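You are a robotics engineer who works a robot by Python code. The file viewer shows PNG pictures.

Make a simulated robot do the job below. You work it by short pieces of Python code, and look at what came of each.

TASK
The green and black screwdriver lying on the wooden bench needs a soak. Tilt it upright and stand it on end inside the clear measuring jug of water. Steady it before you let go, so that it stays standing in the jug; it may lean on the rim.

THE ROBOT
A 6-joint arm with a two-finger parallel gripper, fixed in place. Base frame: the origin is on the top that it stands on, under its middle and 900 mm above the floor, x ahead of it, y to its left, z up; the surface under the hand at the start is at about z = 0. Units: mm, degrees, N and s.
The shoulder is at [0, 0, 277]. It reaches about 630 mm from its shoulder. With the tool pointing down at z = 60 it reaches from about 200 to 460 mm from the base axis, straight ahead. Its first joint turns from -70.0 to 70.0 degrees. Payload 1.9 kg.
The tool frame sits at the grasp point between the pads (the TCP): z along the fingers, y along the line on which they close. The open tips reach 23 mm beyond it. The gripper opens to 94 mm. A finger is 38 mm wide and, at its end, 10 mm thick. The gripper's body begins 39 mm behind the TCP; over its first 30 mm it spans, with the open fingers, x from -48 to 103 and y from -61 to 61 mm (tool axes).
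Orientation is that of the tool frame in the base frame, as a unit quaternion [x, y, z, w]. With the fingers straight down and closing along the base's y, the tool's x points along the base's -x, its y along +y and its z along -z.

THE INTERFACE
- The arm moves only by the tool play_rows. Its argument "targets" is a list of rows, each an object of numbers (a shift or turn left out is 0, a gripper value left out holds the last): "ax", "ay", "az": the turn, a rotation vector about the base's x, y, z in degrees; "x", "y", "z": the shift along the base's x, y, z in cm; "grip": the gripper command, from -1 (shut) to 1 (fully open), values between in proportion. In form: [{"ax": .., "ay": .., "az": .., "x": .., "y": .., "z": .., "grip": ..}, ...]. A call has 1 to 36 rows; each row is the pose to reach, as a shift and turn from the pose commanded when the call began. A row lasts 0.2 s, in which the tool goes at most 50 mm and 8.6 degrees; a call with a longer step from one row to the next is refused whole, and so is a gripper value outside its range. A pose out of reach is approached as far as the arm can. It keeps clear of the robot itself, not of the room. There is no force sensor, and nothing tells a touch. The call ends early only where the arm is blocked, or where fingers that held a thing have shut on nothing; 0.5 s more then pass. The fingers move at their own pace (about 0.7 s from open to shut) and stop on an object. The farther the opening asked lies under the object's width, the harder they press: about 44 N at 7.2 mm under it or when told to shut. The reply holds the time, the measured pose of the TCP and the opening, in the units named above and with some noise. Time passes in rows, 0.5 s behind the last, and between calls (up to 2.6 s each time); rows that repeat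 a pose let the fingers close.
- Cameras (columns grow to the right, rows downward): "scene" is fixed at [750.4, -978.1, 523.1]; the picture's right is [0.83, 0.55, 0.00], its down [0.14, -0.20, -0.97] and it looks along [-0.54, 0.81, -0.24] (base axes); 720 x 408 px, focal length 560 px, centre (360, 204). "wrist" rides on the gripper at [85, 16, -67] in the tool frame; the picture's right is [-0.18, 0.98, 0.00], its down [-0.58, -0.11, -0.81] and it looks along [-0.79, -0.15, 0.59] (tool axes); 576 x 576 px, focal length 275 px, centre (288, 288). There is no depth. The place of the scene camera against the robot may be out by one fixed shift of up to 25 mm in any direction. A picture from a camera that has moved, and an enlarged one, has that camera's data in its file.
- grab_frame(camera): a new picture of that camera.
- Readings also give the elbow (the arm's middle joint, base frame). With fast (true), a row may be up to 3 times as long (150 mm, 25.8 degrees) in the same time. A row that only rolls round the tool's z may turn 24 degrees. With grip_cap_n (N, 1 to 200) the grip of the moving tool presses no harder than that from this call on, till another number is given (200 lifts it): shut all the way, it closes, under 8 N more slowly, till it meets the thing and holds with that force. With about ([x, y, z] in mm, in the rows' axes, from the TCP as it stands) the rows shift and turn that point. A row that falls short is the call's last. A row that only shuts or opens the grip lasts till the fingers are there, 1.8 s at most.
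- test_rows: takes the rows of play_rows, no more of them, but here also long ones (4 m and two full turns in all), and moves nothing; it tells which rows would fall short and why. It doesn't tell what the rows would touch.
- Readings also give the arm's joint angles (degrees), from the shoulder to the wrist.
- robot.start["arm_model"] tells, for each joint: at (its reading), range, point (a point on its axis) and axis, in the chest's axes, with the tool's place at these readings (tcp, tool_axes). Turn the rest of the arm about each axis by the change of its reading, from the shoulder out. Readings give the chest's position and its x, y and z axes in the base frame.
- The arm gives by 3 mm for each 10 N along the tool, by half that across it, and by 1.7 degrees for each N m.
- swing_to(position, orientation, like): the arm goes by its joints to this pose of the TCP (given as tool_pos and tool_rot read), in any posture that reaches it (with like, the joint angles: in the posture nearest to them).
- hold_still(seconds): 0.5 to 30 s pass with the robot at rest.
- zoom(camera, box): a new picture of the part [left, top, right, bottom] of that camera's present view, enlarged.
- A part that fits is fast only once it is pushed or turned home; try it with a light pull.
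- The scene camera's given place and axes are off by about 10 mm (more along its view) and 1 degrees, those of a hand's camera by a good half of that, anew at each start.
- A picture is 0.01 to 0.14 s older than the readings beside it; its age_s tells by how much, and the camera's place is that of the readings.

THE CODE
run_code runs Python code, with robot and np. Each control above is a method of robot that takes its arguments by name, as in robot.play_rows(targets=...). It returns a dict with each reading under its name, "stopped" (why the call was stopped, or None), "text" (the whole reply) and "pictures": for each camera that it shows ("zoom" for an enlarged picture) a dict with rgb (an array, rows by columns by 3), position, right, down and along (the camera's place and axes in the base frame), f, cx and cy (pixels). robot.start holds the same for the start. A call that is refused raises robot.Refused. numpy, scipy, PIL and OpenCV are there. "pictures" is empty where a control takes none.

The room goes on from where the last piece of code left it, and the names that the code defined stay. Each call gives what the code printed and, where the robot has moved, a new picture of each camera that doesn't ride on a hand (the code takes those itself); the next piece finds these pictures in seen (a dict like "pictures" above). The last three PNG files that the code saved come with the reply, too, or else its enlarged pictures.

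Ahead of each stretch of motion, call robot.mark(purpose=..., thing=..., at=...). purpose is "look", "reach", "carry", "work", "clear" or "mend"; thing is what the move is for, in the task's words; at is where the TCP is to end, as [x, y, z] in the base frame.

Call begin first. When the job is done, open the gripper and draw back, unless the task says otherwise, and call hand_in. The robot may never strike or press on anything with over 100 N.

Request:
begin()

```text
The code runs in /workdir/runs/start0.
t: 0.0
tool_pos: [220.6, -50.2, 388.7]
tool_rot: [0.001, 1.0, 0.001, 0.0]
opening: 93.8
joint angles: [13.0, -0.3, 0.0, 91.5, -34.3, 107.7, -47.4]
elbow: [20.0, -5.4, 533.4]
chest position: [0.7, -0.5, 277.1]
chest axes: [[1.0, 0.0, 0.0], [0.0, 1.0, 0.0], [0.0, 0.0, 1.0]]
at 0 s; pictures: scene
```

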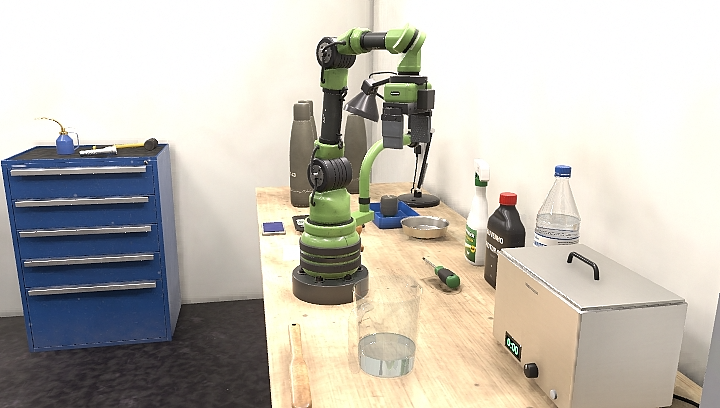

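```python
from PIL import Image
import json
print(robot.start.keys())
print(robot.start['arm_model'])
def save(p,name): Image.fromarray(p['rgb']).save(name)
def meta(p): return {k:v for k,v in p.items() if k!='rgb'}
s0=robot.start['pictures']['scene']; print(meta(s0))
r=robot.grab_frame(camera='wrist'); w0=r['pictures']['wrist']; save(w0,'w0.png'); print(meta(w0))
r=robot.zoom(camera='scene',box=[320,250,480,400]); z0=r['pictures']['zoom']; save(z0,'z0.png'); print(meta(z0),z0['rgb'].shape)
r=robot.zoom(camera='scene',box=[400,235,490,305]); z1=r['pictures']['zoom']; save(z1,'z1.png'); print(meta(z1),z1['rgb'].shape)
```

```text
dict_keys(['stopped', 'text', 't', 'tool_pos', 'tool_rot', 'opening', 'joint angles', 'elbow', 'chest position', 'chest axes', 'pictures', 'arm_model'])
{'at': [12.97, -0.3, 0.0, 91.46, -34.29, 107.7, -47.39], 'range': [[-68.0, 68.0], [-84.0, 118.0], [0.0, 0.0], [2.0, 147.0], [-164.0, 164.0], [-164.0, 164.0], [-172.0, 172.0]], 'point': [[0.0, 0.0, -107.0], [0.0, 0.0, 0.0], [-0.4, 0.1, 77.3], [22.4, -5.2, 257.7], [86.0, -19.8, 280.8], [220.1, -50.7, 278.0], [220.2, -50.6, 218.0]], 'axis': [[0.0, 0.0, -1.0], [0.2245, 0.9745, 0.0], [0.0, 0.0, 0.0], [0.2245, 0.9745, 0.0], [0.9743, -0.2244, -0.0202], [0.6383, 0.5871, -0.4979], [0.0024, 0.0013, -1.0]], 'slides': [False, False, False, False, False, False, False], 'tcp': [220.5, -50.5, 111.0], 'tool_axes': [[-1.0, -0.0003, -0.0024], [-0.0003, 1.0, 0.0013], [0.0024, 0.0013, -1.0]]}
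{'position': array([ 750.4, -978.1,  523.1]), 'right': array([0.832 , 0.5547, 0.    ]), 'down': array([ 0.1352, -0.2027, -0.9699]), 'along': array([-0.538 ,  0.807 , -0.2436]), 'f': 560.5, 'cx': 360.0, 'cy': 204.0, 'age_s': 0.093}
{'position': array([135.6, -34.9, 455.7]), 'right': array([1.834e-01, 9.831e-01, 6.000e-04]), 'down': array([ 0.5797, -0.1087,  0.8075]), 'along': array([ 0.7938, -0.1478, -0.5898]), 'f': 275.2, 'cx': 288.0, 'cy': 288.0, 'age_s': 0.096}
{'position': array([ 750.4, -978.1,  523.1]), 'right': array([0.832 , 0.5547, 0.    ]), 'down': array([ 0.1352, -0.2027, -0.9699]), 'along': array([-0.538 ,  0.807 , -0.2436]), 'f': 1524.5, 'cx': 251.2, 'cy': -125.1, 'age_s': 0.093} (408, 720, 3)
{'position': array([ 750.4, -978.1,  523.1]), 'right': array([0.832 , 0.5547, 0.    ]), 'down': array([ 0.1352, -0.2027, -0.9699]), 'along': array([-0.538 ,  0.807 , -0.2436]), 'f': 3266.8, 'cx': -135.4, 'cy': -180.7, 'age_s': 0.093} (408, 720, 3)
at 0 s; pictures: w0.png, z0.png, z1.png
```

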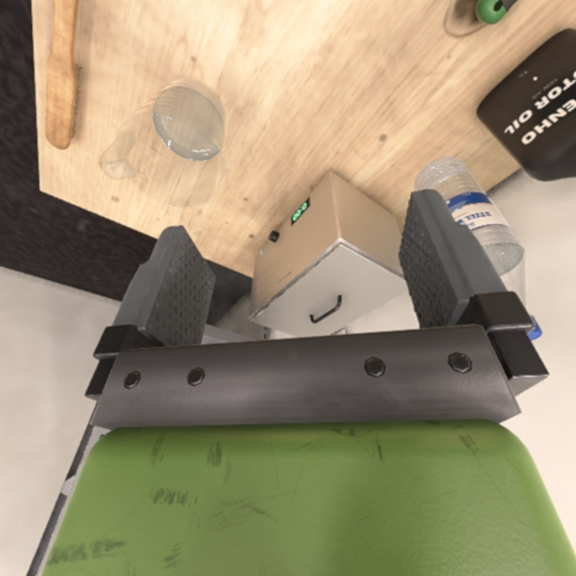

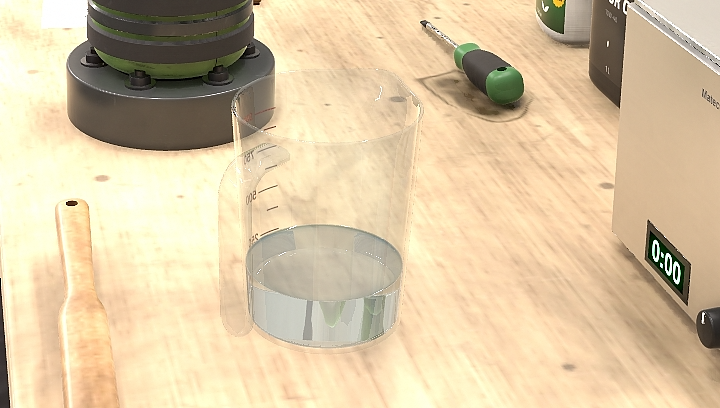

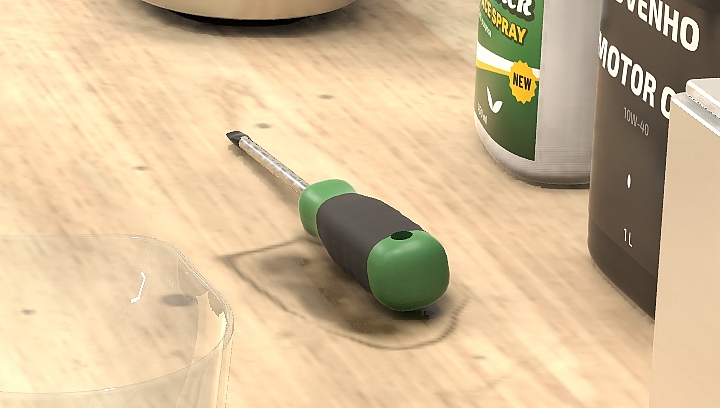

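```python
def ray(p,u,v):
    d=p['along']+p['right']*(u-p['cx'])/p['f']+p['down']*(v-p['cy'])/p['f']
    return np.array(p['position'],float),d/np.linalg.norm(d)
def onz(p,u,v,z=0):
    o,d=ray(p,u,v); return o+d*(z-o[2])/d[2]
def proj(p,X):
    q=np.array(X,float)-p['position']; 
    return np.array([p['cx']+p['f']*(q@p['right'])/(q@p['along']),p['cy']+p['f']*(q@p['down'])/(q@p['along'])])
def tri(*obs):
    A=np.zeros((3,3));b=np.zeros(3)
    for p,u,v in obs:
        o,d=ray(p,u,v);M=np.eye(3)-np.outer(d,d);A+=M;b+=M@o
    X=np.linalg.solve(A,b)
    return X,[np.round(proj(p,X)-[u,v],1) for p,u,v in obs]
np.set_printoptions(precision=1,suppress=True)
print('tip',onz(z1,231,135,5),'neck',onz(z1,305,187,12),'butt',onz(z1,412,275,16))
print('butt wrist',onz(w0,489,10,16))
print(tri((z1,401,236),(w0,495,9)))
print('jug base scene',onz(z0,324,318,0), 'front',onz(z0,324,351,0))
print('jug water wrist',onz(w0,189,123,40))
print(tri((z0,324,263),(w0,189,123)))
print('base',onz(z0,170,150,0), proj(z0,[0,0,0]),proj(z0,[0,0,40]))
for n,b in enumerate([[90,60,250,220],[420,0,576,120]]):
    r=robot.zoom(camera='wrist',box=b); globals()['wz%d'%n]=r['pictures']['zoom']; save(r['pictures']['zoom'],'wz%d.png'%n);print(meta(r['pictures']['zoom']))
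r=robot.zoom(camera='scene',box=[335,265,440,385]); z2=r['pictures']['zoom']; save(z2,'z2.png');print(meta(z2))
```

```text
tip [ 87.5 326.8   5. ] neck [155.5 266.4  12. ] butt [242.2 188.5  16. ]
butt wrist [242.7 177.9  16. ]
(array([240. , 176. ,  35.7]), [array([-4.8,  2.1]), array([0.9, 1.9])])
jug base scene [ 293.5 -207.1    0. ] front [ 313.9 -240.9    0. ]
jug water wrist [ 282.8 -203.7   40. ]
(array([ 287.1, -203.7,   35.9]), [array([-5.1,  0.3]), array([2. , 1.9])])
base [ 53.2 -52.3   0. ] [156.8 114.6] [156.1  71.3]
{'position': array([135.6, -34.9, 455.7]), 'right': array([0.2, 1. , 0. ]), 'down': array([ 0.6, -0.1,  0.8]), 'along': array([ 0.8, -0.1, -0.6]), 'f': 990.7, 'cx': 712.8, 'cy': 820.8, 'age_s': 0.096}
{'position': array([135.6, -34.9, 455.7]), 'right': array([0.2, 1. , 0. ]), 'down': array([ 0.6, -0.1,  0.8]), 'along': array([ 0.8, -0.1, -0.6]), 'f': 1016.1, 'cx': -487.4, 'cy': 1063.4, 'age_s': 0.096}
{'position': array([ 750.4, -978.1,  523.1]), 'right': array([0.8, 0.6, 0. ]), 'down': array([ 0.1, -0.2, -1. ]), 'along': array([-0.5,  0.8, -0.2]), 'f': 1905.7, 'cx': 266.5, 'cy': -207.4, 'age_s': 0.093}
at 0 s; pictures: wz0.png, wz1.png, z2.png
```

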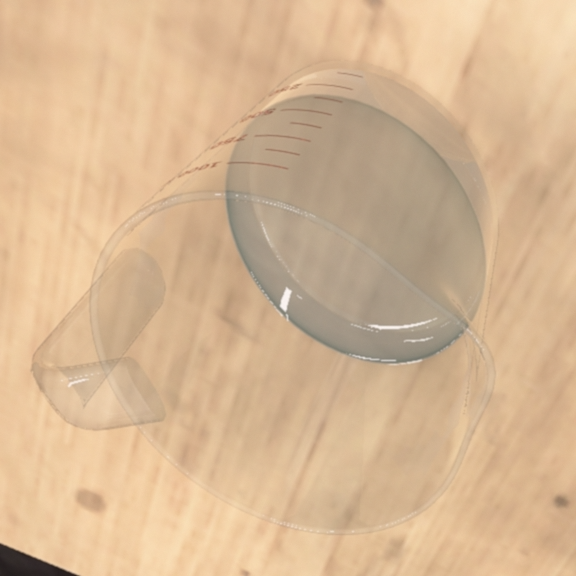

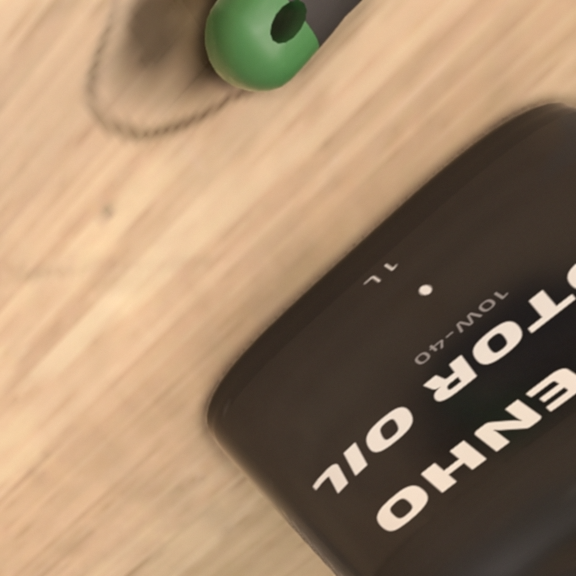

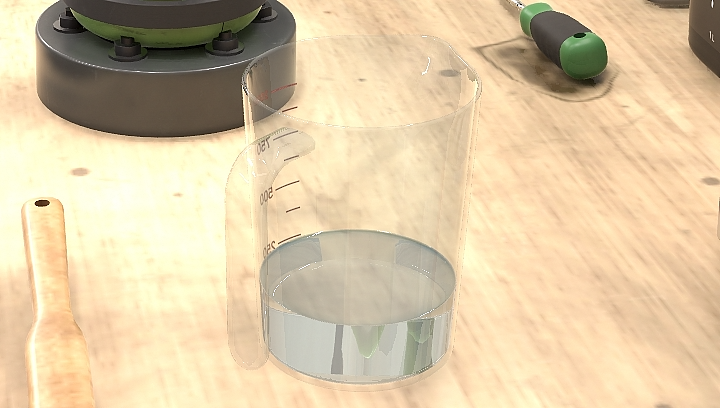

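```python
np.set_printoptions(precision=3,suppress=True)
z3=robot.zoom(camera='scene',box=[340,60,480,160])['pictures']['zoom']; save(z3,'z3.png');print(meta(z3))
z4=robot.zoom(camera='scene',box=[400,150,700,408])['pictures']['zoom']; save(z4,'z4.png');print(meta(z4))
wz2=robot.zoom(camera='wrist',box=[226,0,576,350])['pictures']['zoom']; save(wz2,'wz2.png');print(meta(wz2))
```

```text
{'position': array([ 750.4, -978.1,  523.1]), 'right': array([0.832, 0.555, 0.   ]), 'down': array([ 0.135, -0.203, -0.97 ]), 'along': array([-0.538,  0.807, -0.244]), 'f': 2286.8, 'cx': 156.0, 'cy': 587.5, 'age_s': 0.093}
{'position': array([ 750.4, -978.1,  523.1]), 'right': array([0.832, 0.555, 0.   ]), 'down': array([ 0.135, -0.203, -0.97 ]), 'along': array([-0.538,  0.807, -0.244]), 'f': 886.3, 'cx': 150.7, 'cy': 85.4, 'age_s': 0.093}
{'position': array([135.6, -34.9, 455.7]), 'right': array([0.183, 0.983, 0.001]), 'down': array([ 0.58 , -0.109,  0.807]), 'along': array([ 0.794, -0.148, -0.59 ]), 'f': 452.9, 'cx': 102.0, 'cy': 474.0, 'age_s': 0.096}
at 0 s; pictures: z3.png, z4.png, wz2.png
```

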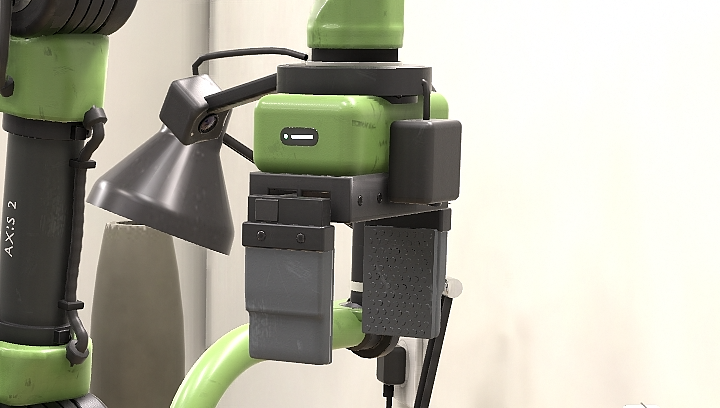

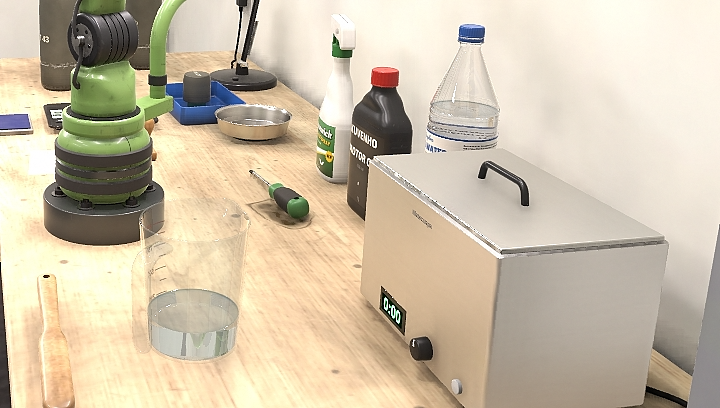

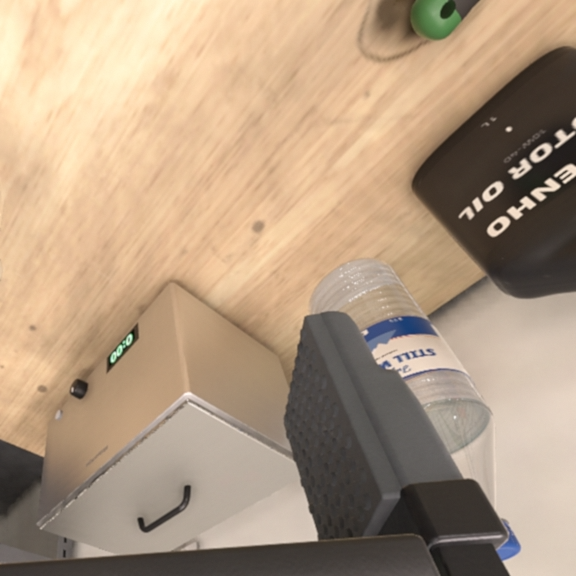

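```python
np.set_printoptions(precision=1,suppress=True)
from scipy.optimize import least_squares
from scipy.spatial.transform import Rotation as Rot, Slerp
print('cleaner top corner',tri((z4,371,158),(wz2,188,396)))
print('cleaner top corner2',tri((z4,501,252),(wz2,38,525)))
print('cleaner bottom',tri((z4,361,290),(wz2,172,282)))
print('knob',tri((z4,420,348),(wz2,78,389)))
print('oil dot',tri((z1,629,181),(wz1,425,290)))
print('oil 1L',tri((z1,628,239),(wz1,381,273)))
print('oil corner',onz(wz2,414,185,0),onz(wz2,555,47,0))
print('water bottle',onz(wz2,355,295,0))
print('knot',tri((z0,607,185),(wz2,258,227)))
print('knot2',tri((z0,568,367),(wz0,561,501)))
print('hole',tri((z1,401,236),(wz1,289,21)))
print('spray',onz(z1,550,170,0))
for X in [[220.6-19,-50.2-57,365.7],[220.6+19,-50.2-57,365.7],[220.6-19,-50.2+47,365.7],[220.6+19,-50.2+47,365.7]]:
    print(proj(z3,X),proj(w0,X))
rimw=[(225,194),(165,201),(120,229),(96,275),(98,340),(130,410),(185,472),(260,516),(335,532),(400,519),(445,481),(300,214),(360,248)]
rims=[(244,80),(256,100),(300,121),(360,128),(420,121),(465,102),(480,84),(300,41),(360,34),(265,56)]
for z in range(130,180,5):
    out=[]
    for p,pts in((wz0,rimw),(z2,rims)):
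        P=np.array([onz(p,u,v,z)[:2] for u,v in pts])
        s=least_squares(lambda c:np.linalg.norm(P-c[:2],axis=1)-c[2],[290,-200,60]);out+= [s.x,round(np.abs(s.fun).mean(),1)]
    print(z,out)
watw=[(310,95),(255,118),(227,185),(245,270),(310,340),(390,364),(455,340),(485,265),(455,180),(390,118)]
wats=[(260,277),(290,243),(358,229),(425,244),(456,277),(425,311),(358,324),(290,311)]
for z in range(25,55,5):
    out=[]
    for p,pts in((wz0,watw),(z2,wats)):
        P=np.array([onz(p,u,v,z)[:2] for u,v in pts])
        s=least_squares(lambda c:np.linalg.norm(P-c[:2],axis=1)-c[2],[290,-200,60]);out+= [s.x,round(np.abs(s.fun).mean(),1)]
    print(z,out)
```

```text
cleaner top corner (array([413.6, -11.2, 183.1]), [array([-2.9,  2.3]), array([2.8, 4.3])])
cleaner top corner2 (array([ 601.9, -198.8,  182.3]), [array([-4.7,  4.1]), array([2.2, 3.9])])
cleaner bottom (array([412. ,  -9.6,  13.4]), [array([-2.,  1.]), array([1.5, 2.2])])
knob (array([ 523.1, -136.4,   33.1]), [array([-1.9,  1. ]), array([1.1, 1.4])])
oil dot (array([310.7, 240.5,  53.4]), [array([-5.1,  3.4]), array([4. , 6.5])])
oil 1L (array([312.6, 239.1,  29.3]), [array([-4.4,  2.8]), array([3.3, 5.4])])
oil corner [362.6 212.1   0. ] [280.9 281.6   0. ]
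water bottle [470.2 188.    0. ]
knot (array([375.8,  76.6,   2.1]), [array([-2.5,  1.2]), array([1.2, 1.9])])
knot2 (array([ 447.4, -175.2,    0.1]), [array([-2.8,  1. ]), array([2.3, 2.6])])
hole (array([238.4, 179.3,  34.2]), [array([-5.2,  2.2]), array([3.7, 7.6])])
spray [225.5 378.3   0. ]
[214.4 371.1] [148.2 225.1]
[286.8 378.3] [190.1 279.5]
[327.8 344.3] [406.  184.6]
[396.7 350.5] [393.5 254.7]
130 [array([ 294.7, -215.3,   60.6]), np.float64(0.5), array([ 269. , -165.8,   62.3]), np.float64(1.1)]
135 [array([ 292.3, -212.5,   59.6]), np.float64(0.5), array([ 275.1, -176.1,   61.5]), np.float64(1.1)]
140 [array([ 289.8, -209.7,   58.7]), np.float64(0.5), array([ 281.3, -186.5,   60.7]), np.float64(1.1)]
145 [array([ 287.4, -207. ,   57.8]), np.float64(0.5), array([ 287.4, -196.8,   59.9]), np.float64(1.1)]
150 [array([ 285. , -204.2,   56.8]), np.float64(0.5), array([ 293.5, -207.1,   59.1]), np.float64(1.1)]
155 [array([ 282.5, -201.4,   55.9]), np.float64(0.5), array([ 299.6, -217.5,   58.3]), np.float64(1.1)]
160 [array([ 280.1, -198.7,   55. ]), np.float64(0.5), array([ 305.7, -227.8,   57.5]), np.float64(1.0)]
165 [array([ 277.6, -195.9,   54.1]), np.float64(0.5), array([ 311.9, -238.1,   56.7]), np.float64(1.0)]
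170 [array([ 275.2, -193.1,   53.1]), np.float64(0.5), array([ 318. , -248.5,   56. ]), np.float64(1.0)]
175 [array([ 272.7, -190.4,   52.2]), np.float64(0.4), array([ 324.1, -258.8,   55.2]), np.float64(1.0)]
25 [array([ 294.4, -212.4,   51.1]), np.float64(0.4), array([ 277.5, -181.2,   51.8]), np.float64(0.7)]
30 [array([ 292.5, -210.3,   50.5]), np.float64(0.4), array([ 282.3, -189.2,   51.3]), np.float64(0.7)]
35 [array([ 290.7, -208.3,   49.9]), np.float64(0.4), array([ 287. , -197.2,   50.8]), np.float64(0.7)]
40 [array([ 288.8, -206.2,   49.3]), np.float64(0.4), array([ 291.8, -205.2,   50.3]), np.float64(0.7)]
45 [array([ 287. , -204.1,   48.7]), np.float64(0.4), array([ 296.5, -213.2,   49.7]), np.float64(0.7)]
50 [array([ 285.2, -202.1,   48.1]), np.float64(0.3), array([ 301.3, -221.2,   49.2]), np.float64(0.7)]
at 0 s; pictures: none, as the robot has not moved
```

```python
am=robot.start['arm_model']; C0=np.array([0,0,277.])
def fk(q,pts=False):
    R=np.eye(3);t=np.zeros(3);P=[]
    for i in range(7):
        a=np.array(am['axis'][i]);p=np.array(am['point'][i]);P.append(R@p+t+C0)
        if np.linalg.norm(a)<.5: continue
        Ri=Rot.from_rotvec(a/np.linalg.norm(a)*np.radians(q[i]-am['at'][i])).as_matrix()
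        t=t+R@(p-Ri@p);R=R@Ri
    out=(R@np.array(am['tcp'])+t+C0,R@np.array(am['tool_axes']).T)
    return out+(np.array(P),) if pts else out
def ik(p,R,q0):
    idx=[0,1,3,4,5,6]
    def f(x):
        q=np.zeros(7);q[idx]=x;pp,RR=fk(q)
        return np.r_[pp-p,200*Rot.from_matrix(RR@R.T).as_rotvec()]
    s=least_squares(f,np.array(q0,float)[idx]);q=np.zeros(7);q[idx]=s.x
    return q,np.abs(s.fun).max()
def unit(v): v=np.array(v,float);return v/np.linalg.norm(v)
Z=np.array([0,0,1.])
def toolR(t,n,al):
    a=np.radians(al);z=t*np.sin(a)-n*np.cos(a);x=t*np.cos(a)+n*np.sin(a)
    return np.c_[x,np.cross(z,x),z]
tdir=unit([-0.735,0.678,0]);Rg=toolR(tdir,Z,30)
pg=np.array([226,191,33.])
ppre=pg-Rg[:,2]*50+Z*45
q0=robot.start['joint angles']
for p in (ppre,pg):
    q,e=ik(p,Rg,q0);print(p,q,e,fk(q,True)[2][[3,5]])
qg=q
print('spout',onz(wz0,494,372,148),onz(z2,455,45,148),'handle',onz(wz0,60,390,125))
L=unit([-0.1,1,0])
for lean,p in ((0,[286,-190,370]),(0,[286,-190,195]),(17,[282,-140,182])):
    a=np.radians(lean);t=-(Z*np.cos(a)+L*np.sin(a));n=L*np.cos(a)-Z*np.sin(a)
    R=toolR(t,n,30);q,e=ik(np.array(p,float),R,[0,0,0,100,-70,90,0]);print(lean,p,q,e,fk(q,True)[2][[3,5]], np.degrees(Rot.from_matrix(R@Rg.T).magnitude()))
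R0=Rot.from_quat(robot.start['tool_rot']).as_matrix()
print(np.degrees(Rot.from_matrix(R0@Rg.T).magnitude()))
```

```text
[244.4 174.  121.3] [-21.   48.1   0.  102.9  20.7  57.8  19.5] 7.105427357601002e-14 [[194.1  74.5 431. ]
 [305.8 117.5 265.9]]
[226. 191.  33.] [-25.1  64.2   0.  101.2  37.6  44.   11. ] 6.293722804837785e-12 [[219.7 102.7 367.3]
 [287.4 134.4 177.6]]
spout [ 293.6 -136.5  148. ] [ 309.  -136.3  148. ] handle [ 283.5 -297.8  125. ]
0 [286, -190, 370] [  9.6  13.4   0.  103.1 -89.   76.3  85.8] 4.4849457481177524e-11 [[ 82.3 -14.  521.9]
 [271.7 -46.1 453.5]] 97.24415460980549
0 [286, -190, 195] [   9.6   39.6    0.   120.3 -111.1   66.6  138.4] 4.601860188388987e-10 [[180.3 -30.6 460. ]
 [271.7 -46.  278.4]] 97.24415460980549
17 [282, -140, 182] [  -4.7   51.8    0.   121.1 -116.7   91.9  145.3] 1.7053025658242404e-13 [[216.7  17.8 417.3]
 [265.9  21.9 219.5]] 112.43295265941896
51.6539454856521
at 0 s; pictures: none, as the robot has not moved
```

```python
cmd={'p':np.array(robot.start['tool_pos'],float),'R':R0.copy()}
def mkrows(poses,grips=None):
    rows=[]
    for i,(p,R) in enumerate(poses):
        d=(p-cmd['p'])/10;a=np.degrees(Rot.from_matrix(R@cmd['R'].T).as_rotvec())
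        row=dict(x=float(d[0]),y=float(d[1]),z=float(d[2]),ax=float(a[0]),ay=float(a[1]),az=float(a[2]))
        if grips is not None: row['grip']=float(grips[i])
        rows.append(row)
    return rows
def steps(poses):
    pp=[(cmd['p'],cmd['R'])]+list(poses)
    return max(np.linalg.norm(a[0]-b[0]) for a,b in zip(pp,pp[1:])),max(np.degrees(Rot.from_matrix(a[1]@b[1].T).magnitude()) for a,b in zip(pp,pp[1:]))
def ease(s): s=np.clip(s,0,1);return s*s*(3-2*s)
def slerp(Ra,Rb,s): return Rot.from_rotvec(Rot.from_matrix(Rb@Ra.T).as_rotvec()*s).as_matrix()@Ra
def line(p,R,n): return [(cmd['p']+(p-cmd['p'])*ease(i/n),slerp(cmd['R'],R,ease(i/n))) for i in range(1,n+1)]
def play(poses,grips=None,**k):
    global last
    r=robot.play_rows(targets=mkrows(poses,grips),**k);last=r
    cmd['p'],cmd['R']=poses[-1][0].copy(),poses[-1][1].copy()
    print(r['text']);print('stopped',r['stopped'],'err',np.array(r['tool_pos'])-cmd['p'],np.degrees(Rot.from_matrix(Rot.from_quat(r['tool_rot']).as_matrix()@cmd['R'].T).as_rotvec()))
    return r
def g(mm): return mm/47-1
poses=line(ppre,Rg,13);gr=[g(94-26*ease((i+1)/10)) for i in range(13)]
print(steps(poses));print(robot.test_rows(targets=mkrows(poses,gr))['text'])
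robot.mark(purpose='reach',thing='green and black screwdriver',at=[float(v) for v in ppre])
r1=play(poses,gr)
w1=robot.grab_frame(camera='wrist')['pictures']['wrist'];save(w1,'w1.png');print(meta(w1))
```

```text
(np.float64(40.281114722345), np.float64(5.948315069581241))
every row is in reach
t: 3.0
tool_pos: [243.7, 173.6, 121.7]
tool_rot: [0.35, 0.901, 0.094, -0.24]
opening: 68.0
joint angles: [-21.1, 47.8, 0.0, 103.3, 20.7, 57.5, 19.4]
elbow: [192.9, 76.1, 431.6]
joints allow a turn about the tool's z of: [150.0, -190.0]
chest position: [0.7, -0.5, 277.1]
chest axes: [[1.0, 0.0, 0.0], [0.0, 1.0, 0.0], [0.0, 0.0, 1.0]]
stopped None err [-0.7 -0.4  0.4] [-0.  -0.2  0.2]
{'position': array([225.5, 213.2, 222.2]), 'right': array([ 0.8,  0.6, -0.1]), 'down': array([ 0.6, -0.7,  0.4]), 'along': array([ 0.2, -0.4, -0.9]), 'f': 275.2, 'cx': 288.0, 'cy': 288.0, 'age_s': 0.098}
at 3 s; pictures: scene, w1.png
```

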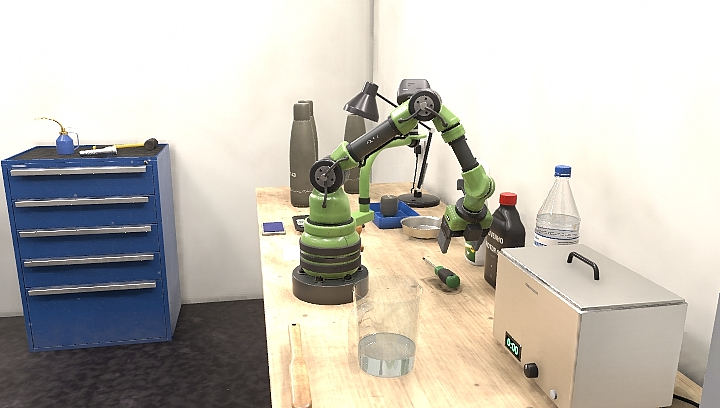

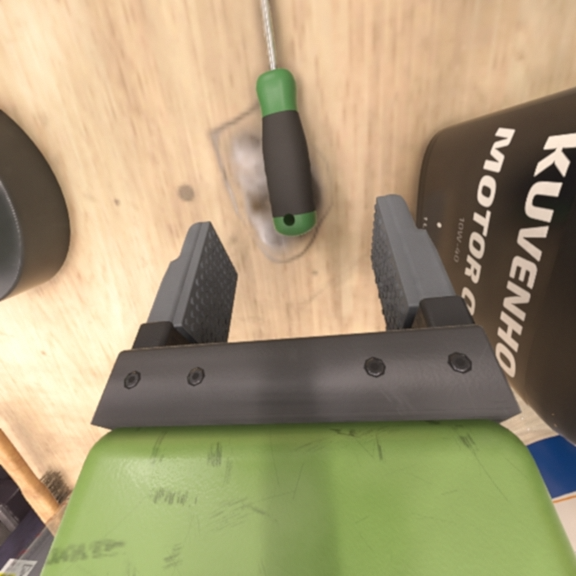

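```python
wz3=robot.zoom(camera='wrist',box=[160,0,420,260])['pictures']['zoom']; save(wz3,'wz3.png');print(meta(wz3))
z5=robot.zoom(camera='scene',box=[400,195,520,305])['pictures']['zoom']; save(z5,'z5.png');print(meta(z5))
wz4=robot.zoom(camera='wrist',box=[340,150,500,310])['pictures']['zoom']; save(wz4,'wz4.png');print(meta(wz4))
```

```text
{'position': array([225.5, 213.2, 222.2]), 'right': array([ 0.8,  0.6, -0.1]), 'down': array([ 0.6, -0.7,  0.4]), 'along': array([ 0.2, -0.4, -0.9]), 'f': 609.7, 'cx': 283.6, 'cy': 638.0, 'age_s': 0.098}
{'position': array([ 750.4, -978.1,  523.1]), 'right': array([0.8, 0.6, 0. ]), 'down': array([ 0.1, -0.2, -1. ]), 'along': array([-0.5,  0.8, -0.2]), 'f': 2078.9, 'cx': -10.9, 'cy': 33.4, 'age_s': 0.095}
{'position': array([225.5, 213.2, 222.2]), 'right': array([ 0.8,  0.6, -0.1]), 'down': array([ 0.6, -0.7,  0.4]), 'along': array([ 0.2, -0.4, -0.9]), 'f': 990.7, 'cx': -187.2, 'cy': 496.8, 'age_s': 0.098}
at 3 s; pictures: wz3.png, z5.png, wz4.png
```

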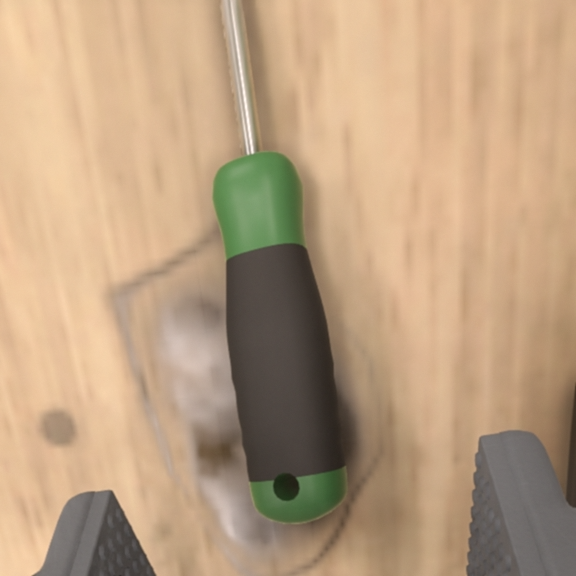

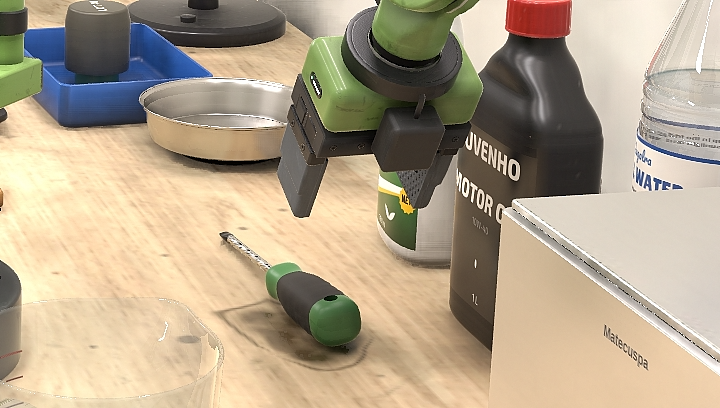

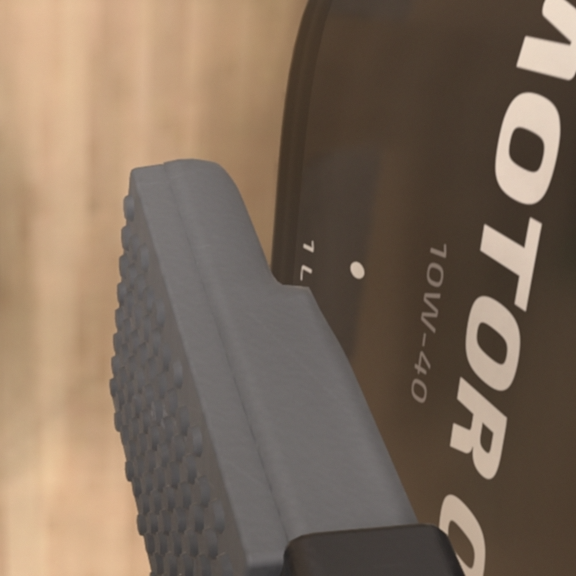

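```python
def pose(r): return (np.array(r['tool_pos'],float),Rot.from_quat(r['tool_rot']).as_matrix())
T0=pose(robot.start);T1=pose(r1)
for p in (w0,wz0,wz1,wz2): p['T']=T0
for p in (w1,wz3,wz4): p['T']=T1
def cor(p,x=None):
    x=cal if x is None else x
    q={k:v for k,v in p.items()}
    if 'T' in p:
        R=p['T'][1];dR=Rot.from_rotvec(R@np.radians(x[9:12])).as_matrix();dp=R@x[6:9]
    else:
        dR=Rot.from_rotvec(np.radians(x[3:6])).as_matrix();dp=x[:3]
    q['position']=p['position']+dp
    for k in('right','down','along'): q[k]=dR@p[k]
    return q
def tp(T,v): return T[0]+T[1]@np.array(v,float)
known=[(wz4,132,168,tp(T1,[19,34,23])),(wz3,112,491,tp(T1,[19,-34,23])),(wz2,304,316,tp(T0,[19,47,23])),(w0,183,226,tp(T0,[19,-47,23])),
 (w1,237,277,tp(T1,[-19,-34,23])),(w1,372,260,tp(T1,[-19,34,23])),
 (z3,363,333,tp(T0,[19,47,23])),(z3,432,338,tp(T0,[-19,47,23])),(z3,250,358,tp(T0,[19,-56,23])),(z3,332,362,tp(T0,[-19,-47,23])),
 (z5,308,216,tp(T1,[-19,-34,23])),(z5,416,208,tp(T1,[-19,34,23]))]
feats={'hole':([(z1,401,236),(wz1,289,21),(wz3,286,487)],None),
'dot':([(z1,629,181),(wz1,425,290),(wz4,357,270)],None),
'knot':([(z0,607,185),(wz2,258,227)],0),
'knot2':([(z0,568,367),(wz0,561,501)],0),
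'knot3':([(z1,178,300),(wz3,58,427)],0),
'ct':([(z4,371,158),(wz2,188,396)],None),
'knob':([(z4,420,348),(wz2,78,389)],None)}
def bundle():
    global cal,FP
    names=list(feats);X0=np.concatenate([tri(*feats[n][0])[0] for n in names])
    def res(x):
        r=list(x[:3]/15)+list(x[3:6]/0.8)+list(x[6:9]/4)+list(x[9:12]/0.5)
        def e(p,u,v,X,s):
            c=cor(p,x);d=np.linalg.norm(X-c['position'])
            return (proj(c,X)-[u,v])/np.hypot(1.2,s*p['f']/d)
        for p,u,v,X in known: r+=list(e(p,u,v,X,0.8))
        for i,n in enumerate(names):
            X=x[12+3*i:15+3*i]
            for p,u,v in feats[n][0]: r+=list(e(p,u,v,X,0.8))
            if feats[n][1] is not None: r.append((X[2]-feats[n][1])/0.7)
        return np.array(r)
    s=least_squares(res,np.r_[np.zeros(12),X0],loss='soft_l1');cal=s.x[:12];FP={n:s.x[12+3*i:15+3*i] for i,n in enumerate(names)}
    print('cal',np.round(cal,2).tolist());print(FP);print(s.fun)
bundle()
c=cor(wz3)
prof=[((213,197),(302,187)),((225,258),(305,246)),((227,335),(327,322)),((232,378),(334,366)),((243,445),(341,433)),((250,492),(347,480))]
for a,b in prof:
    A=onz(c,*a,17);B=onz(c,*b,17);print((A+B)/2,np.linalg.norm(A-B))
print('butt',onz(c,301,522,17),'neck',onz(c,252,153,16),'shaft',onz(c,231,0,15))
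print('tip',[onz(cor(z1),230,134,z) for z in (4,10,14,17)])
print(tri((cor(z1),308,190),(c,252,153)))
```

```text
cal [-18.76, -1.57, -1.65, -0.02, -0.59, 0.0, 3.87, -3.54, -2.64, 0.38, 0.57, -0.12]
{'hole': array([228.9, 173.6,  30.1]), 'dot': array([300.6, 233.5,  50.8]), 'knot': array([366. ,  69.7,   0.1]), 'knot2': array([ 437.8, -182.1,   -0. ]), 'knot3': array([151.5, 130.6,  -0.6]), 'ct': array([402.8, -17.8, 182.3]), 'knob': array([ 512.3, -142.5,   33.2])}
[-1.3 -0.1 -0.1 -0.  -0.7  0.   1.  -0.9 -0.7  0.8  1.1 -0.2 -1.4  0.2
 -0.4 -0.2  1.7 -0.1  1.2 -0.6  0.9 -0.2 -1.5  0.9 -1.  -0.9 -0.5  0.
  0.  -0.3  0.8  0.4  1.1  0.6 -2.7  0.6  0.3  0.  -0.  -0.1 -0.2  0.
 -0.1 -0.  -0.1 -0.2  0.2  0.2 -0.1  0.2  0.1  0.   0.1  0.1 -0.1 -0.1
 -0.1 -0.   0.7 -0.8 -0.6  0.2 -0.9 -0.4  0.3  0.2  0.3 -0.1  0.   0.
  0.1]
[171.1 230.7  17. ] 25.769282959012372
[181.8 220.5  17. ] 23.997845663245833
[197.1 206.8  17. ] 31.2159635140044
[206.2 198.4  17. ] 32.60290085854671
[221.1 184.4  17. ] 32.61263828476499
[232.4 174.   17. ] 33.23404880389832
butt [241.  165.2  17. ] neck [164.1 237.1  16. ] shaft [139.7 259.6  15. ]
tip [array([ 82.9, 306.4,   4. ]), array([ 90.4, 291.5,  10. ]), array([ 95.4, 281.6,  14. ]), array([ 99.2, 274.1,  17. ])]
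(array([160.5, 236.2,  14.4]), [array([7.5, 2. ]), array([-11.2,  -4.7])])
at 3 s; pictures: none, as the robot has not moved
```

```python
import cv2
def crop(p,box,k,name,marks=()):
    im=cv2.resize(p['rgb'][box[1]:box[3],box[0]:box[2]],None,fx=k,fy=k,interpolation=cv2.INTER_CUBIC).copy()
    for u,v in marks: cv2.circle(im,(int(round((u-box[0])*k)),int(round((v-box[1])*k))),1,(255,0,0),-1)
    Image.fromarray(im).save(name)
crop(z1,(200,110,480,360),4,'c1.png')
th=np.radians(np.arange(0,360,4))
def circ(c,r): return [np.array(c,float)+r*np.array([np.cos(a),np.sin(a),0]) for a in th]
crop(z2,(10,0,330,160),3,'c2.png',[proj(cor(z2),X) for X in circ([0,0,0],90)])
crop(w1,(0,80,280,330),4,'c3.png',[proj(cor(w1),X) for X in circ([0,0,0],90)])
```

```text
at 3 s; pictures: c1.png, c2.png, c3.png
```

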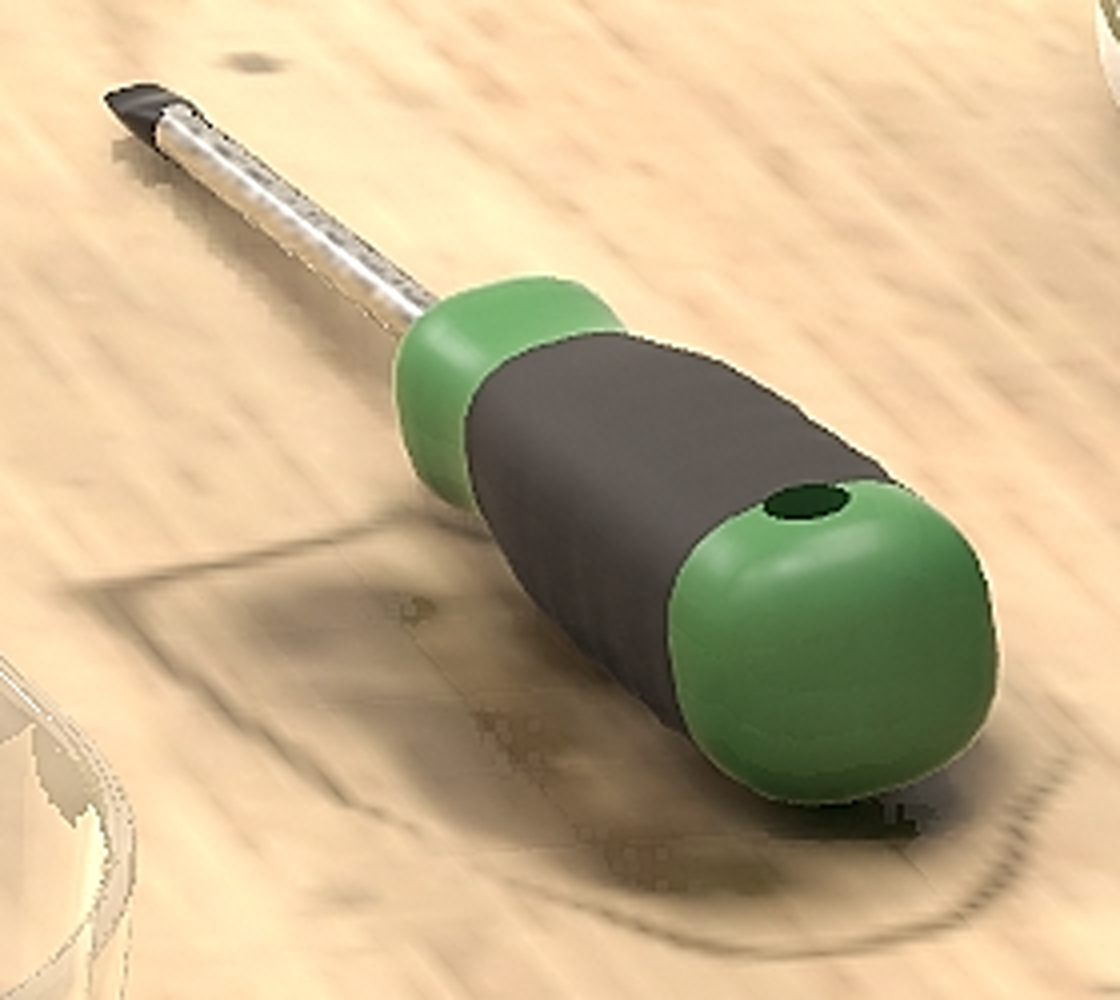

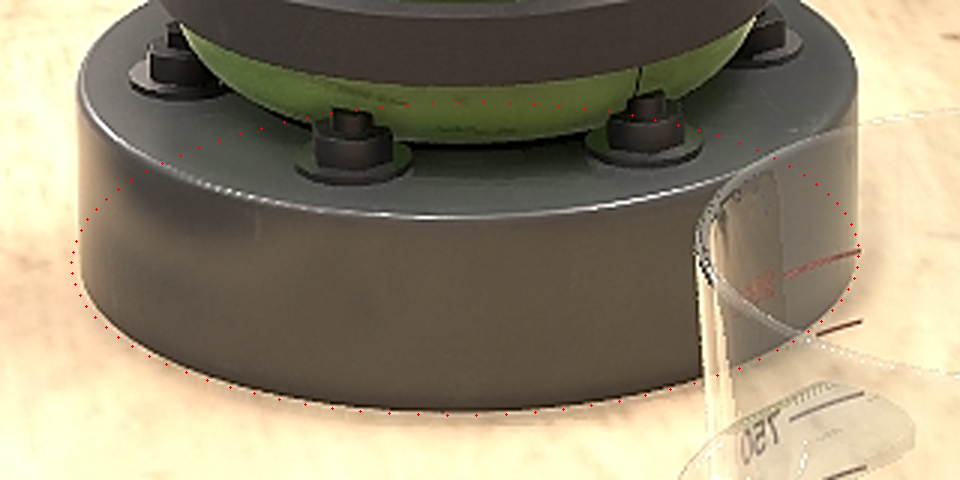

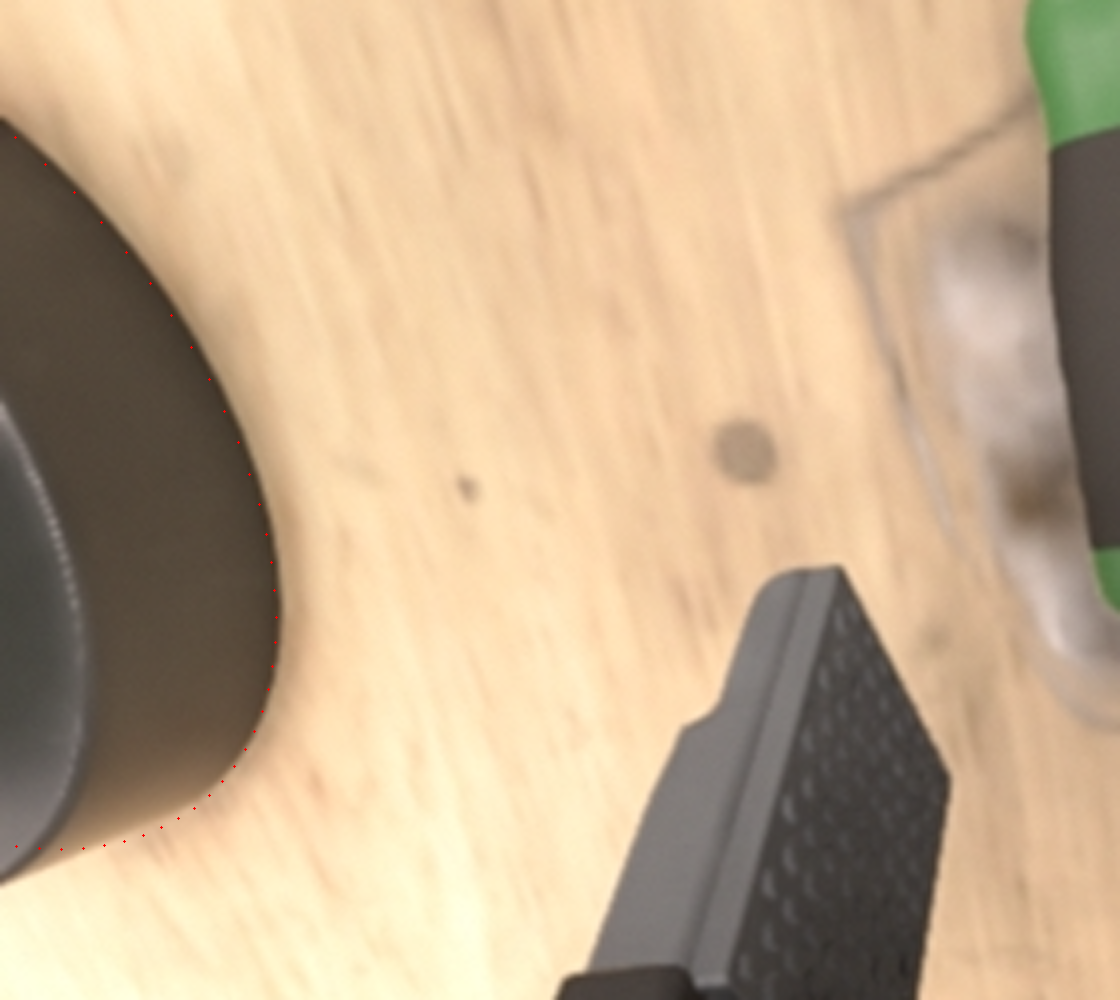

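```python
Rg=toolR(tdir,Z,28);pg=np.array([225.9,179.4,31.6])
robot.mark(purpose='reach',thing='green and black screwdriver',at=pg.tolist())
poses=line(pg,Rg,8);gr=[g(68)]*8
poses+=[poses[-1]];gr+=[-1]
print(steps(poses))
r2=play(poses,gr);T2=pose(r2)
w2=robot.grab_frame(camera='wrist')['pictures']['wrist'];w2['T']=T2;save(w2,'w2.png')
z6=robot.zoom(camera='scene',box=[400,225,490,305])['pictures']['zoom']; save(z6,'z6.png')
```

```text
(np.float64(16.842968220039737), np.float64(0.3671874999999991))
t: 5.5
tool_pos: [225.5, 180.2, 31.1]
tool_rot: [0.351, 0.905, 0.087, -0.225]
opening: 32.2
joint angles: [-24.3, 63.4, 0.0, 103.6, 37.9, 40.6, 10.8]
elbow: [219.4, 98.7, 370.5]
joints allow a turn about the tool's z of: [160.0, -180.0]
chest position: [0.7, -0.5, 277.1]
chest axes: [[1.0, 0.0, 0.0], [0.0, 1.0, 0.0], [0.0, 0.0, 1.0]]
stopped None err [-0.4  0.8 -0.5] [-0.1 -0.   0.3]
at 6 s; pictures: scene, w2.png, z6.png
```

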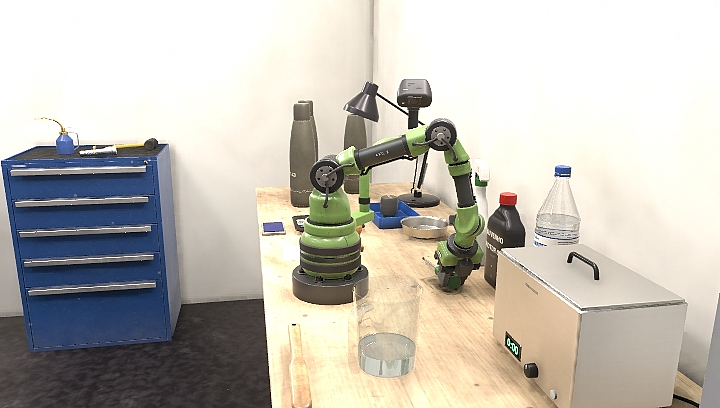

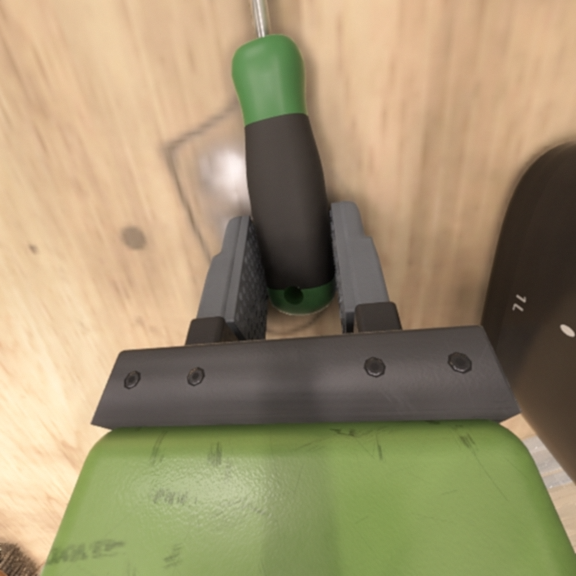

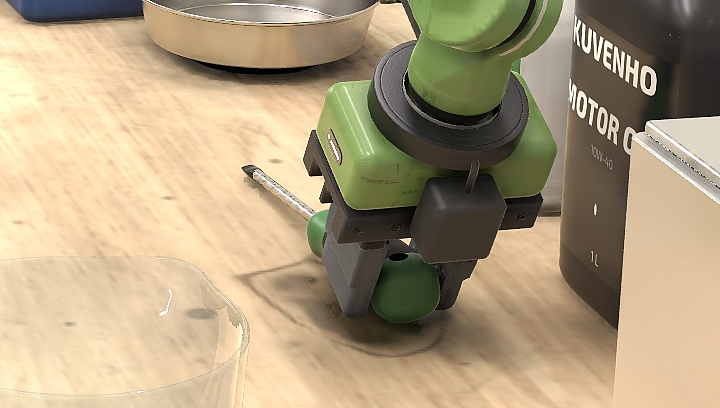

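```python
feats['knot3'][0].append((w2,133,237));feats['dot'][0].append((w2,567,330))
feats['speck']=([(w1,116.7,202),(w2,33,249)],0)
bundle()
def fitjug(rim_obs,name,x0):
    def res(x):
        r=[]
        for p,pts,wt in rim_obs:
            c=cor(p);C=np.array([proj(c,np.array([x[0]+x[3]*np.cos(a),x[1]+x[3]*np.sin(a),x[2]])) for a in np.radians(np.arange(0,361,2))])
            for u,v in pts:
                A=C[:-1];D=C[1:]-A;s=np.clip(((np.array([u,v])-A)*D).sum(1)/(D*D).sum(1),0,1);E=np.array([u,v])-A-s[:,None]*D
                i=np.argmin((E*E).sum(1));r.append(wt*(E[i,0]*D[i,1]-E[i,1]*D[i,0])/np.linalg.norm(D[i])*np.linalg.norm(c['position']-x[:3])/c['f'])
        return r
    s=least_squares(res,x0,loss='soft_l1');print(name,s.x,s.fun);return s.x
rim=fitjug([(wz0,rimw,1),(z2,rims,1)],'rim',[280,-210,148,57])
wat=fitjug([(wz0,watw,1),(z2,wats,1)],'water',[280,-210,40,50])
print('spout',[onz(cor(wz0),u,v,rim[2])[:2]-rim[:2] for u,v in((440,305),(478,338),(492,365),(489,395),(468,440))])
tipW=np.array([80,312,3.]);buttW=np.array([241,165.5,16.5])
tipT=T2[1].T@(tipW-T2[0]);buttT=T2[1].T@(buttW-T2[0]);axT=unit(tipT-buttT);print(tipT,buttT,np.degrees(np.arctan2(axT[2],axT[0])))
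```

```text
cal [-19.96, -1.31, -1.4, -0.09, -0.51, -0.06, 3.51, -3.41, -2.58, 0.42, 0.68, -0.08]
{'hole': array([228.6, 173.4,  29.8]), 'dot': array([300.4, 233.3,  50.2]), 'knot': array([365.4,  69.2,   0. ]), 'knot2': array([ 436.8, -182.4,   -0.1]), 'knot3': array([150.6, 130.3,  -0.5]), 'ct': array([402.3, -18.1, 182.1]), 'knob': array([ 511.4, -142.8,   32.9]), 'speck': array([107.4,  85.6,   0.1])}
[-1.3 -0.1 -0.1 -0.1 -0.6 -0.1  0.9 -0.9 -0.6  0.8  1.4 -0.2 -1.4  0.1
 -0.5 -0.2  1.8 -0.2  1.1 -0.6  0.8 -0.2 -1.4  1.  -1.  -0.9 -0.5 -0.1
  0.  -0.1  0.8  0.4  1.4  0.5 -2.3  0.4  0.4  0.2  0.1 -0.  -0.4  0.1
  0.   0.2 -0.1 -0.2 -0.3  0.2  0.4 -0.  -0.1  0.1  0.1  0.1  0.   0.1
 -0.2 -0.1 -0.  -0.1  0.3 -1.  -1.6 -0.   0.9  0.2 -0.7 -0.4  0.3  0.2
  0.3 -0.1  0.   0.   0.1 -1.1  0.1  0.7 -0.2  0.2]
rim [ 280.8 -213.6  145.6   58. ] [-0.2 -0.4 -0.4  0.2  0.9  1.   0.1 -0.2 -0.4 -0.1  0.   0.7  0.7 -0.7
 -0.7 -0.9 -0.2  0.9  1.3 -1.1 -0.1 -0.9  1. ]
water [ 281.8 -214.1   38.1   49.8] [-0.7  0.1  1.5 -0.2 -0.6  0.1  0.1 -0.6  0.3  0.4 -0.9  0.9 -0.   0.
 -0.3  1.4  0.5 -1. ]
spout [array([-16. ,  61.5]), array([-4.1, 69.3]), array([ 5.2, 70.5]), array([15. , 65.8]), array([29.5, 52.6])]
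[160.3  -0.7 116.7] [-25.7  -0.4   2.9] 31.46171382338479
at 6 s; pictures: none, as the robot has not moved
```

```python
L=unit([0.03,1,0]);alrel=np.degrees(np.arctan2(axT[2],axT[0]))
def place(tip,lean):
    a=np.radians(lean);t=-(Z*np.cos(a)+L*np.sin(a));n=L*np.cos(a)-Z*np.sin(a)
    R=toolR(t,n,alrel);return np.array(tip,float)-R@tipT,R
ph,Rh=place([281,-215,172],0);print(ph)
P0=cmd['p'].copy();B=[P0,P0+[0,0,230],np.array([265,60,410.]),ph+[0,10,75],ph]
from math import comb
def bez(B,s): n=len(B)-1;return sum(comb(n,i)*s**i*(1-s)**(n-i)*np.array(b) for i,b in enumerate(B))
N=26;poses=[]
for i in range(1,N+1):
    s=ease(i/N);poses.append((bez(B,s),slerp(cmd['R'],Rh,ease((s-0.04)/0.85))))
q=r2['joint angles']
for p,R in poses:
    q,e=ik(p,R,q);print(p,p+R@tipT,q,fk(q,True)[2][5])
print(steps(poses));print(robot.test_rows(targets=mkrows(poses))['text'])
```

```text
[ 282.2 -199.1  369.7]
[225.9 179.4  35.6] [ 81.1 312.    7.8] [-24.   62.5   0.  104.1  37.6  41.   11. ] [283.6 126.3 183. ]
[226.  179.2  47. ] [ 81.1 311.8  19.2] [-24.   60.2   0.  105.2  36.   42.   12.3] [283.6 126.1 194.4]
[226.2 178.4  64.8] [ 81.4 311.   37. ] [-23.8  56.5   0.  106.6  33.3  43.9  14.4] [283.9 125.3 212.3]
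[226.8 176.5  88.2] [ 82.2 309.2  59.8] [-23.5  51.7   0.  108.1  29.4  46.6  17.4] [284.2 123.8 235.9]
[227.9 172.7 115.9] [ 84.4 306.   84.6] [-23.2  46.    0.  109.3  24.   50.1  21.7] [284.  121.8 264.7]
[229.6 166.3 146.7] [ 88.6 300.7 109.3] [-22.9  39.7   0.  109.8  17.3  54.5  27.5] [283.  119.3 297.8]
[232.  156.7 179.5] [ 95.3 292.4 132.1] [-22.5  33.2   0.  109.2   9.3  60.1  34. ] [281.  116.4 333.9]
[235.2 143.4 213. ] [105.  279.7 151.4] [-22.1  26.9   0.  107.4   0.1  67.   40.6] [278.1 112.9 371.5]
[239.1 126.  246.1] [117.8 261.3 166.5] [-21.7  21.5   0.  104.5  -9.9  75.1  46.4] [274.4 109.  408.4]
[243.5 104.4 277.7] [133.9 235.7 177.2] [-21.1  17.3   0.  100.7 -20.7  84.   50.8] [270.4 104.6 442.5]
[248.2  78.9 307. ] [152.9 202.  184.1] [-20.4  14.2   0.   96.6 -32.1  92.8  53.5] [266.8  99.3 471.7]
[253.2  50.1 333.1] [173.7 160.2 188.5] [-19.3  12.2   0.   93.  -43.7 100.6  54.7] [264.2  92.6 494.2]
[258.2  18.8 355.4] [195.  111.5 191.8] [-17.6  11.    0.   90.4 -54.9 106.4  55.2] [263.3  83.6 509.2]
[262.9 -13.8 373.6] [215.6  58.3 195. ] [-15.2  10.3   0.   89.1 -64.8 109.4  56. ] [264.2  71.8 516.9]
[267.2 -46.6 387.4] [234.    3.8 198.5] [-12.1  10.1   0.   89.  -72.8 109.6  57.9] [266.9  57.1 518.3]
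[271.1 -78.2 396.9] [249.3 -48.5 202. ] [ -8.4  10.3   0.   89.7 -78.8 107.6  61. ] [270.9  39.9 514.9]
[ 274.3 -107.3  402.2] [261.3 -95.4 204.7] [ -4.4  11.    0.   90.6 -83.1 104.3  64.8] [275.2  21.4 508.6]
[ 276.9 -133.   403.8] [ 270.  -134.7  205.6] [ -0.6  11.8   0.   91.6 -86.  100.5  68.6] [279.3   2.9 500.9]
[ 278.9 -154.3  402.2] [ 275.7 -165.   204.2] [  2.9  12.9   0.   92.4 -87.6  96.6  72. ] [282.5 -14.2 493. ]
[ 280.3 -171.   398.2] [ 278.8 -186.2  200.4] [  5.8  13.8   0.   93.1 -88.1  93.   74.6] [284.5 -28.9 485.8]
[ 281.2 -183.1  392.5] [ 280.  -199.   194.8] [  8.1  14.6   0.   93.7 -87.7  89.7  76.3] [285.6 -40.7 479.7]
[ 281.8 -191.1  386.1] [ 280.6 -207.   188.4] [  9.7  15.3   0.   94.5 -87.3  87.1  77.9] [286.1 -48.7 473.2]
[ 282.1 -195.8  379.8] [ 280.9 -211.6  182.2] [ 10.6  15.9   0.   95.5 -87.2  85.3  79.7] [286.4 -53.4 467. ]
[ 282.2 -198.1  374.5] [ 281.  -213.9  176.9] [ 11.   16.3   0.   96.4 -87.3  84.   81.2] [286.5 -55.7 461.7]
[ 282.2 -198.9  371. ] [ 281.  -214.8  173.3] [ 11.2  16.6   0.   97.1 -87.4  83.3  82.3] [286.6 -56.5 458.1]
[ 282.2 -199.1  369.7] [ 281. -215.  172.] [ 11.2  16.7   0.   97.3 -87.4  83.1  82.7] [286.6 -56.7 456.8]
(np.float64(39.19069562056272), np.float64(9.840674307231348))
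every row is in reach
at 6 s; pictures: scene
```

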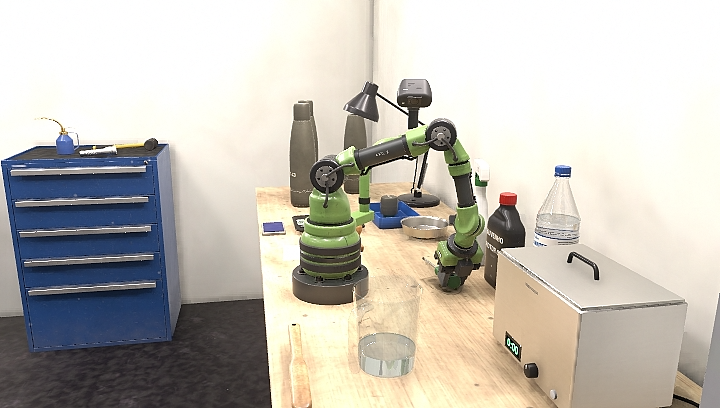

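```python
z7=robot.zoom(camera='scene',box=[280,110,470,260])['pictures']['zoom']; save(z7,'z7.png')
for p,R in poses[3:14]: print(proj(cor(z7),p+R@tipT))
```

```text
[492.7 348. ]
[494.1 325.1]
[496.3 302.8]
[499.4 283.1]
[503.1 267.9]
[507.1 258.4]
[510.6 255.4]
[512.9 258.6]
[513.  267.3]
[509.8 279.8]
[502.8 294.6]
at 6 s; pictures: z7.png
```

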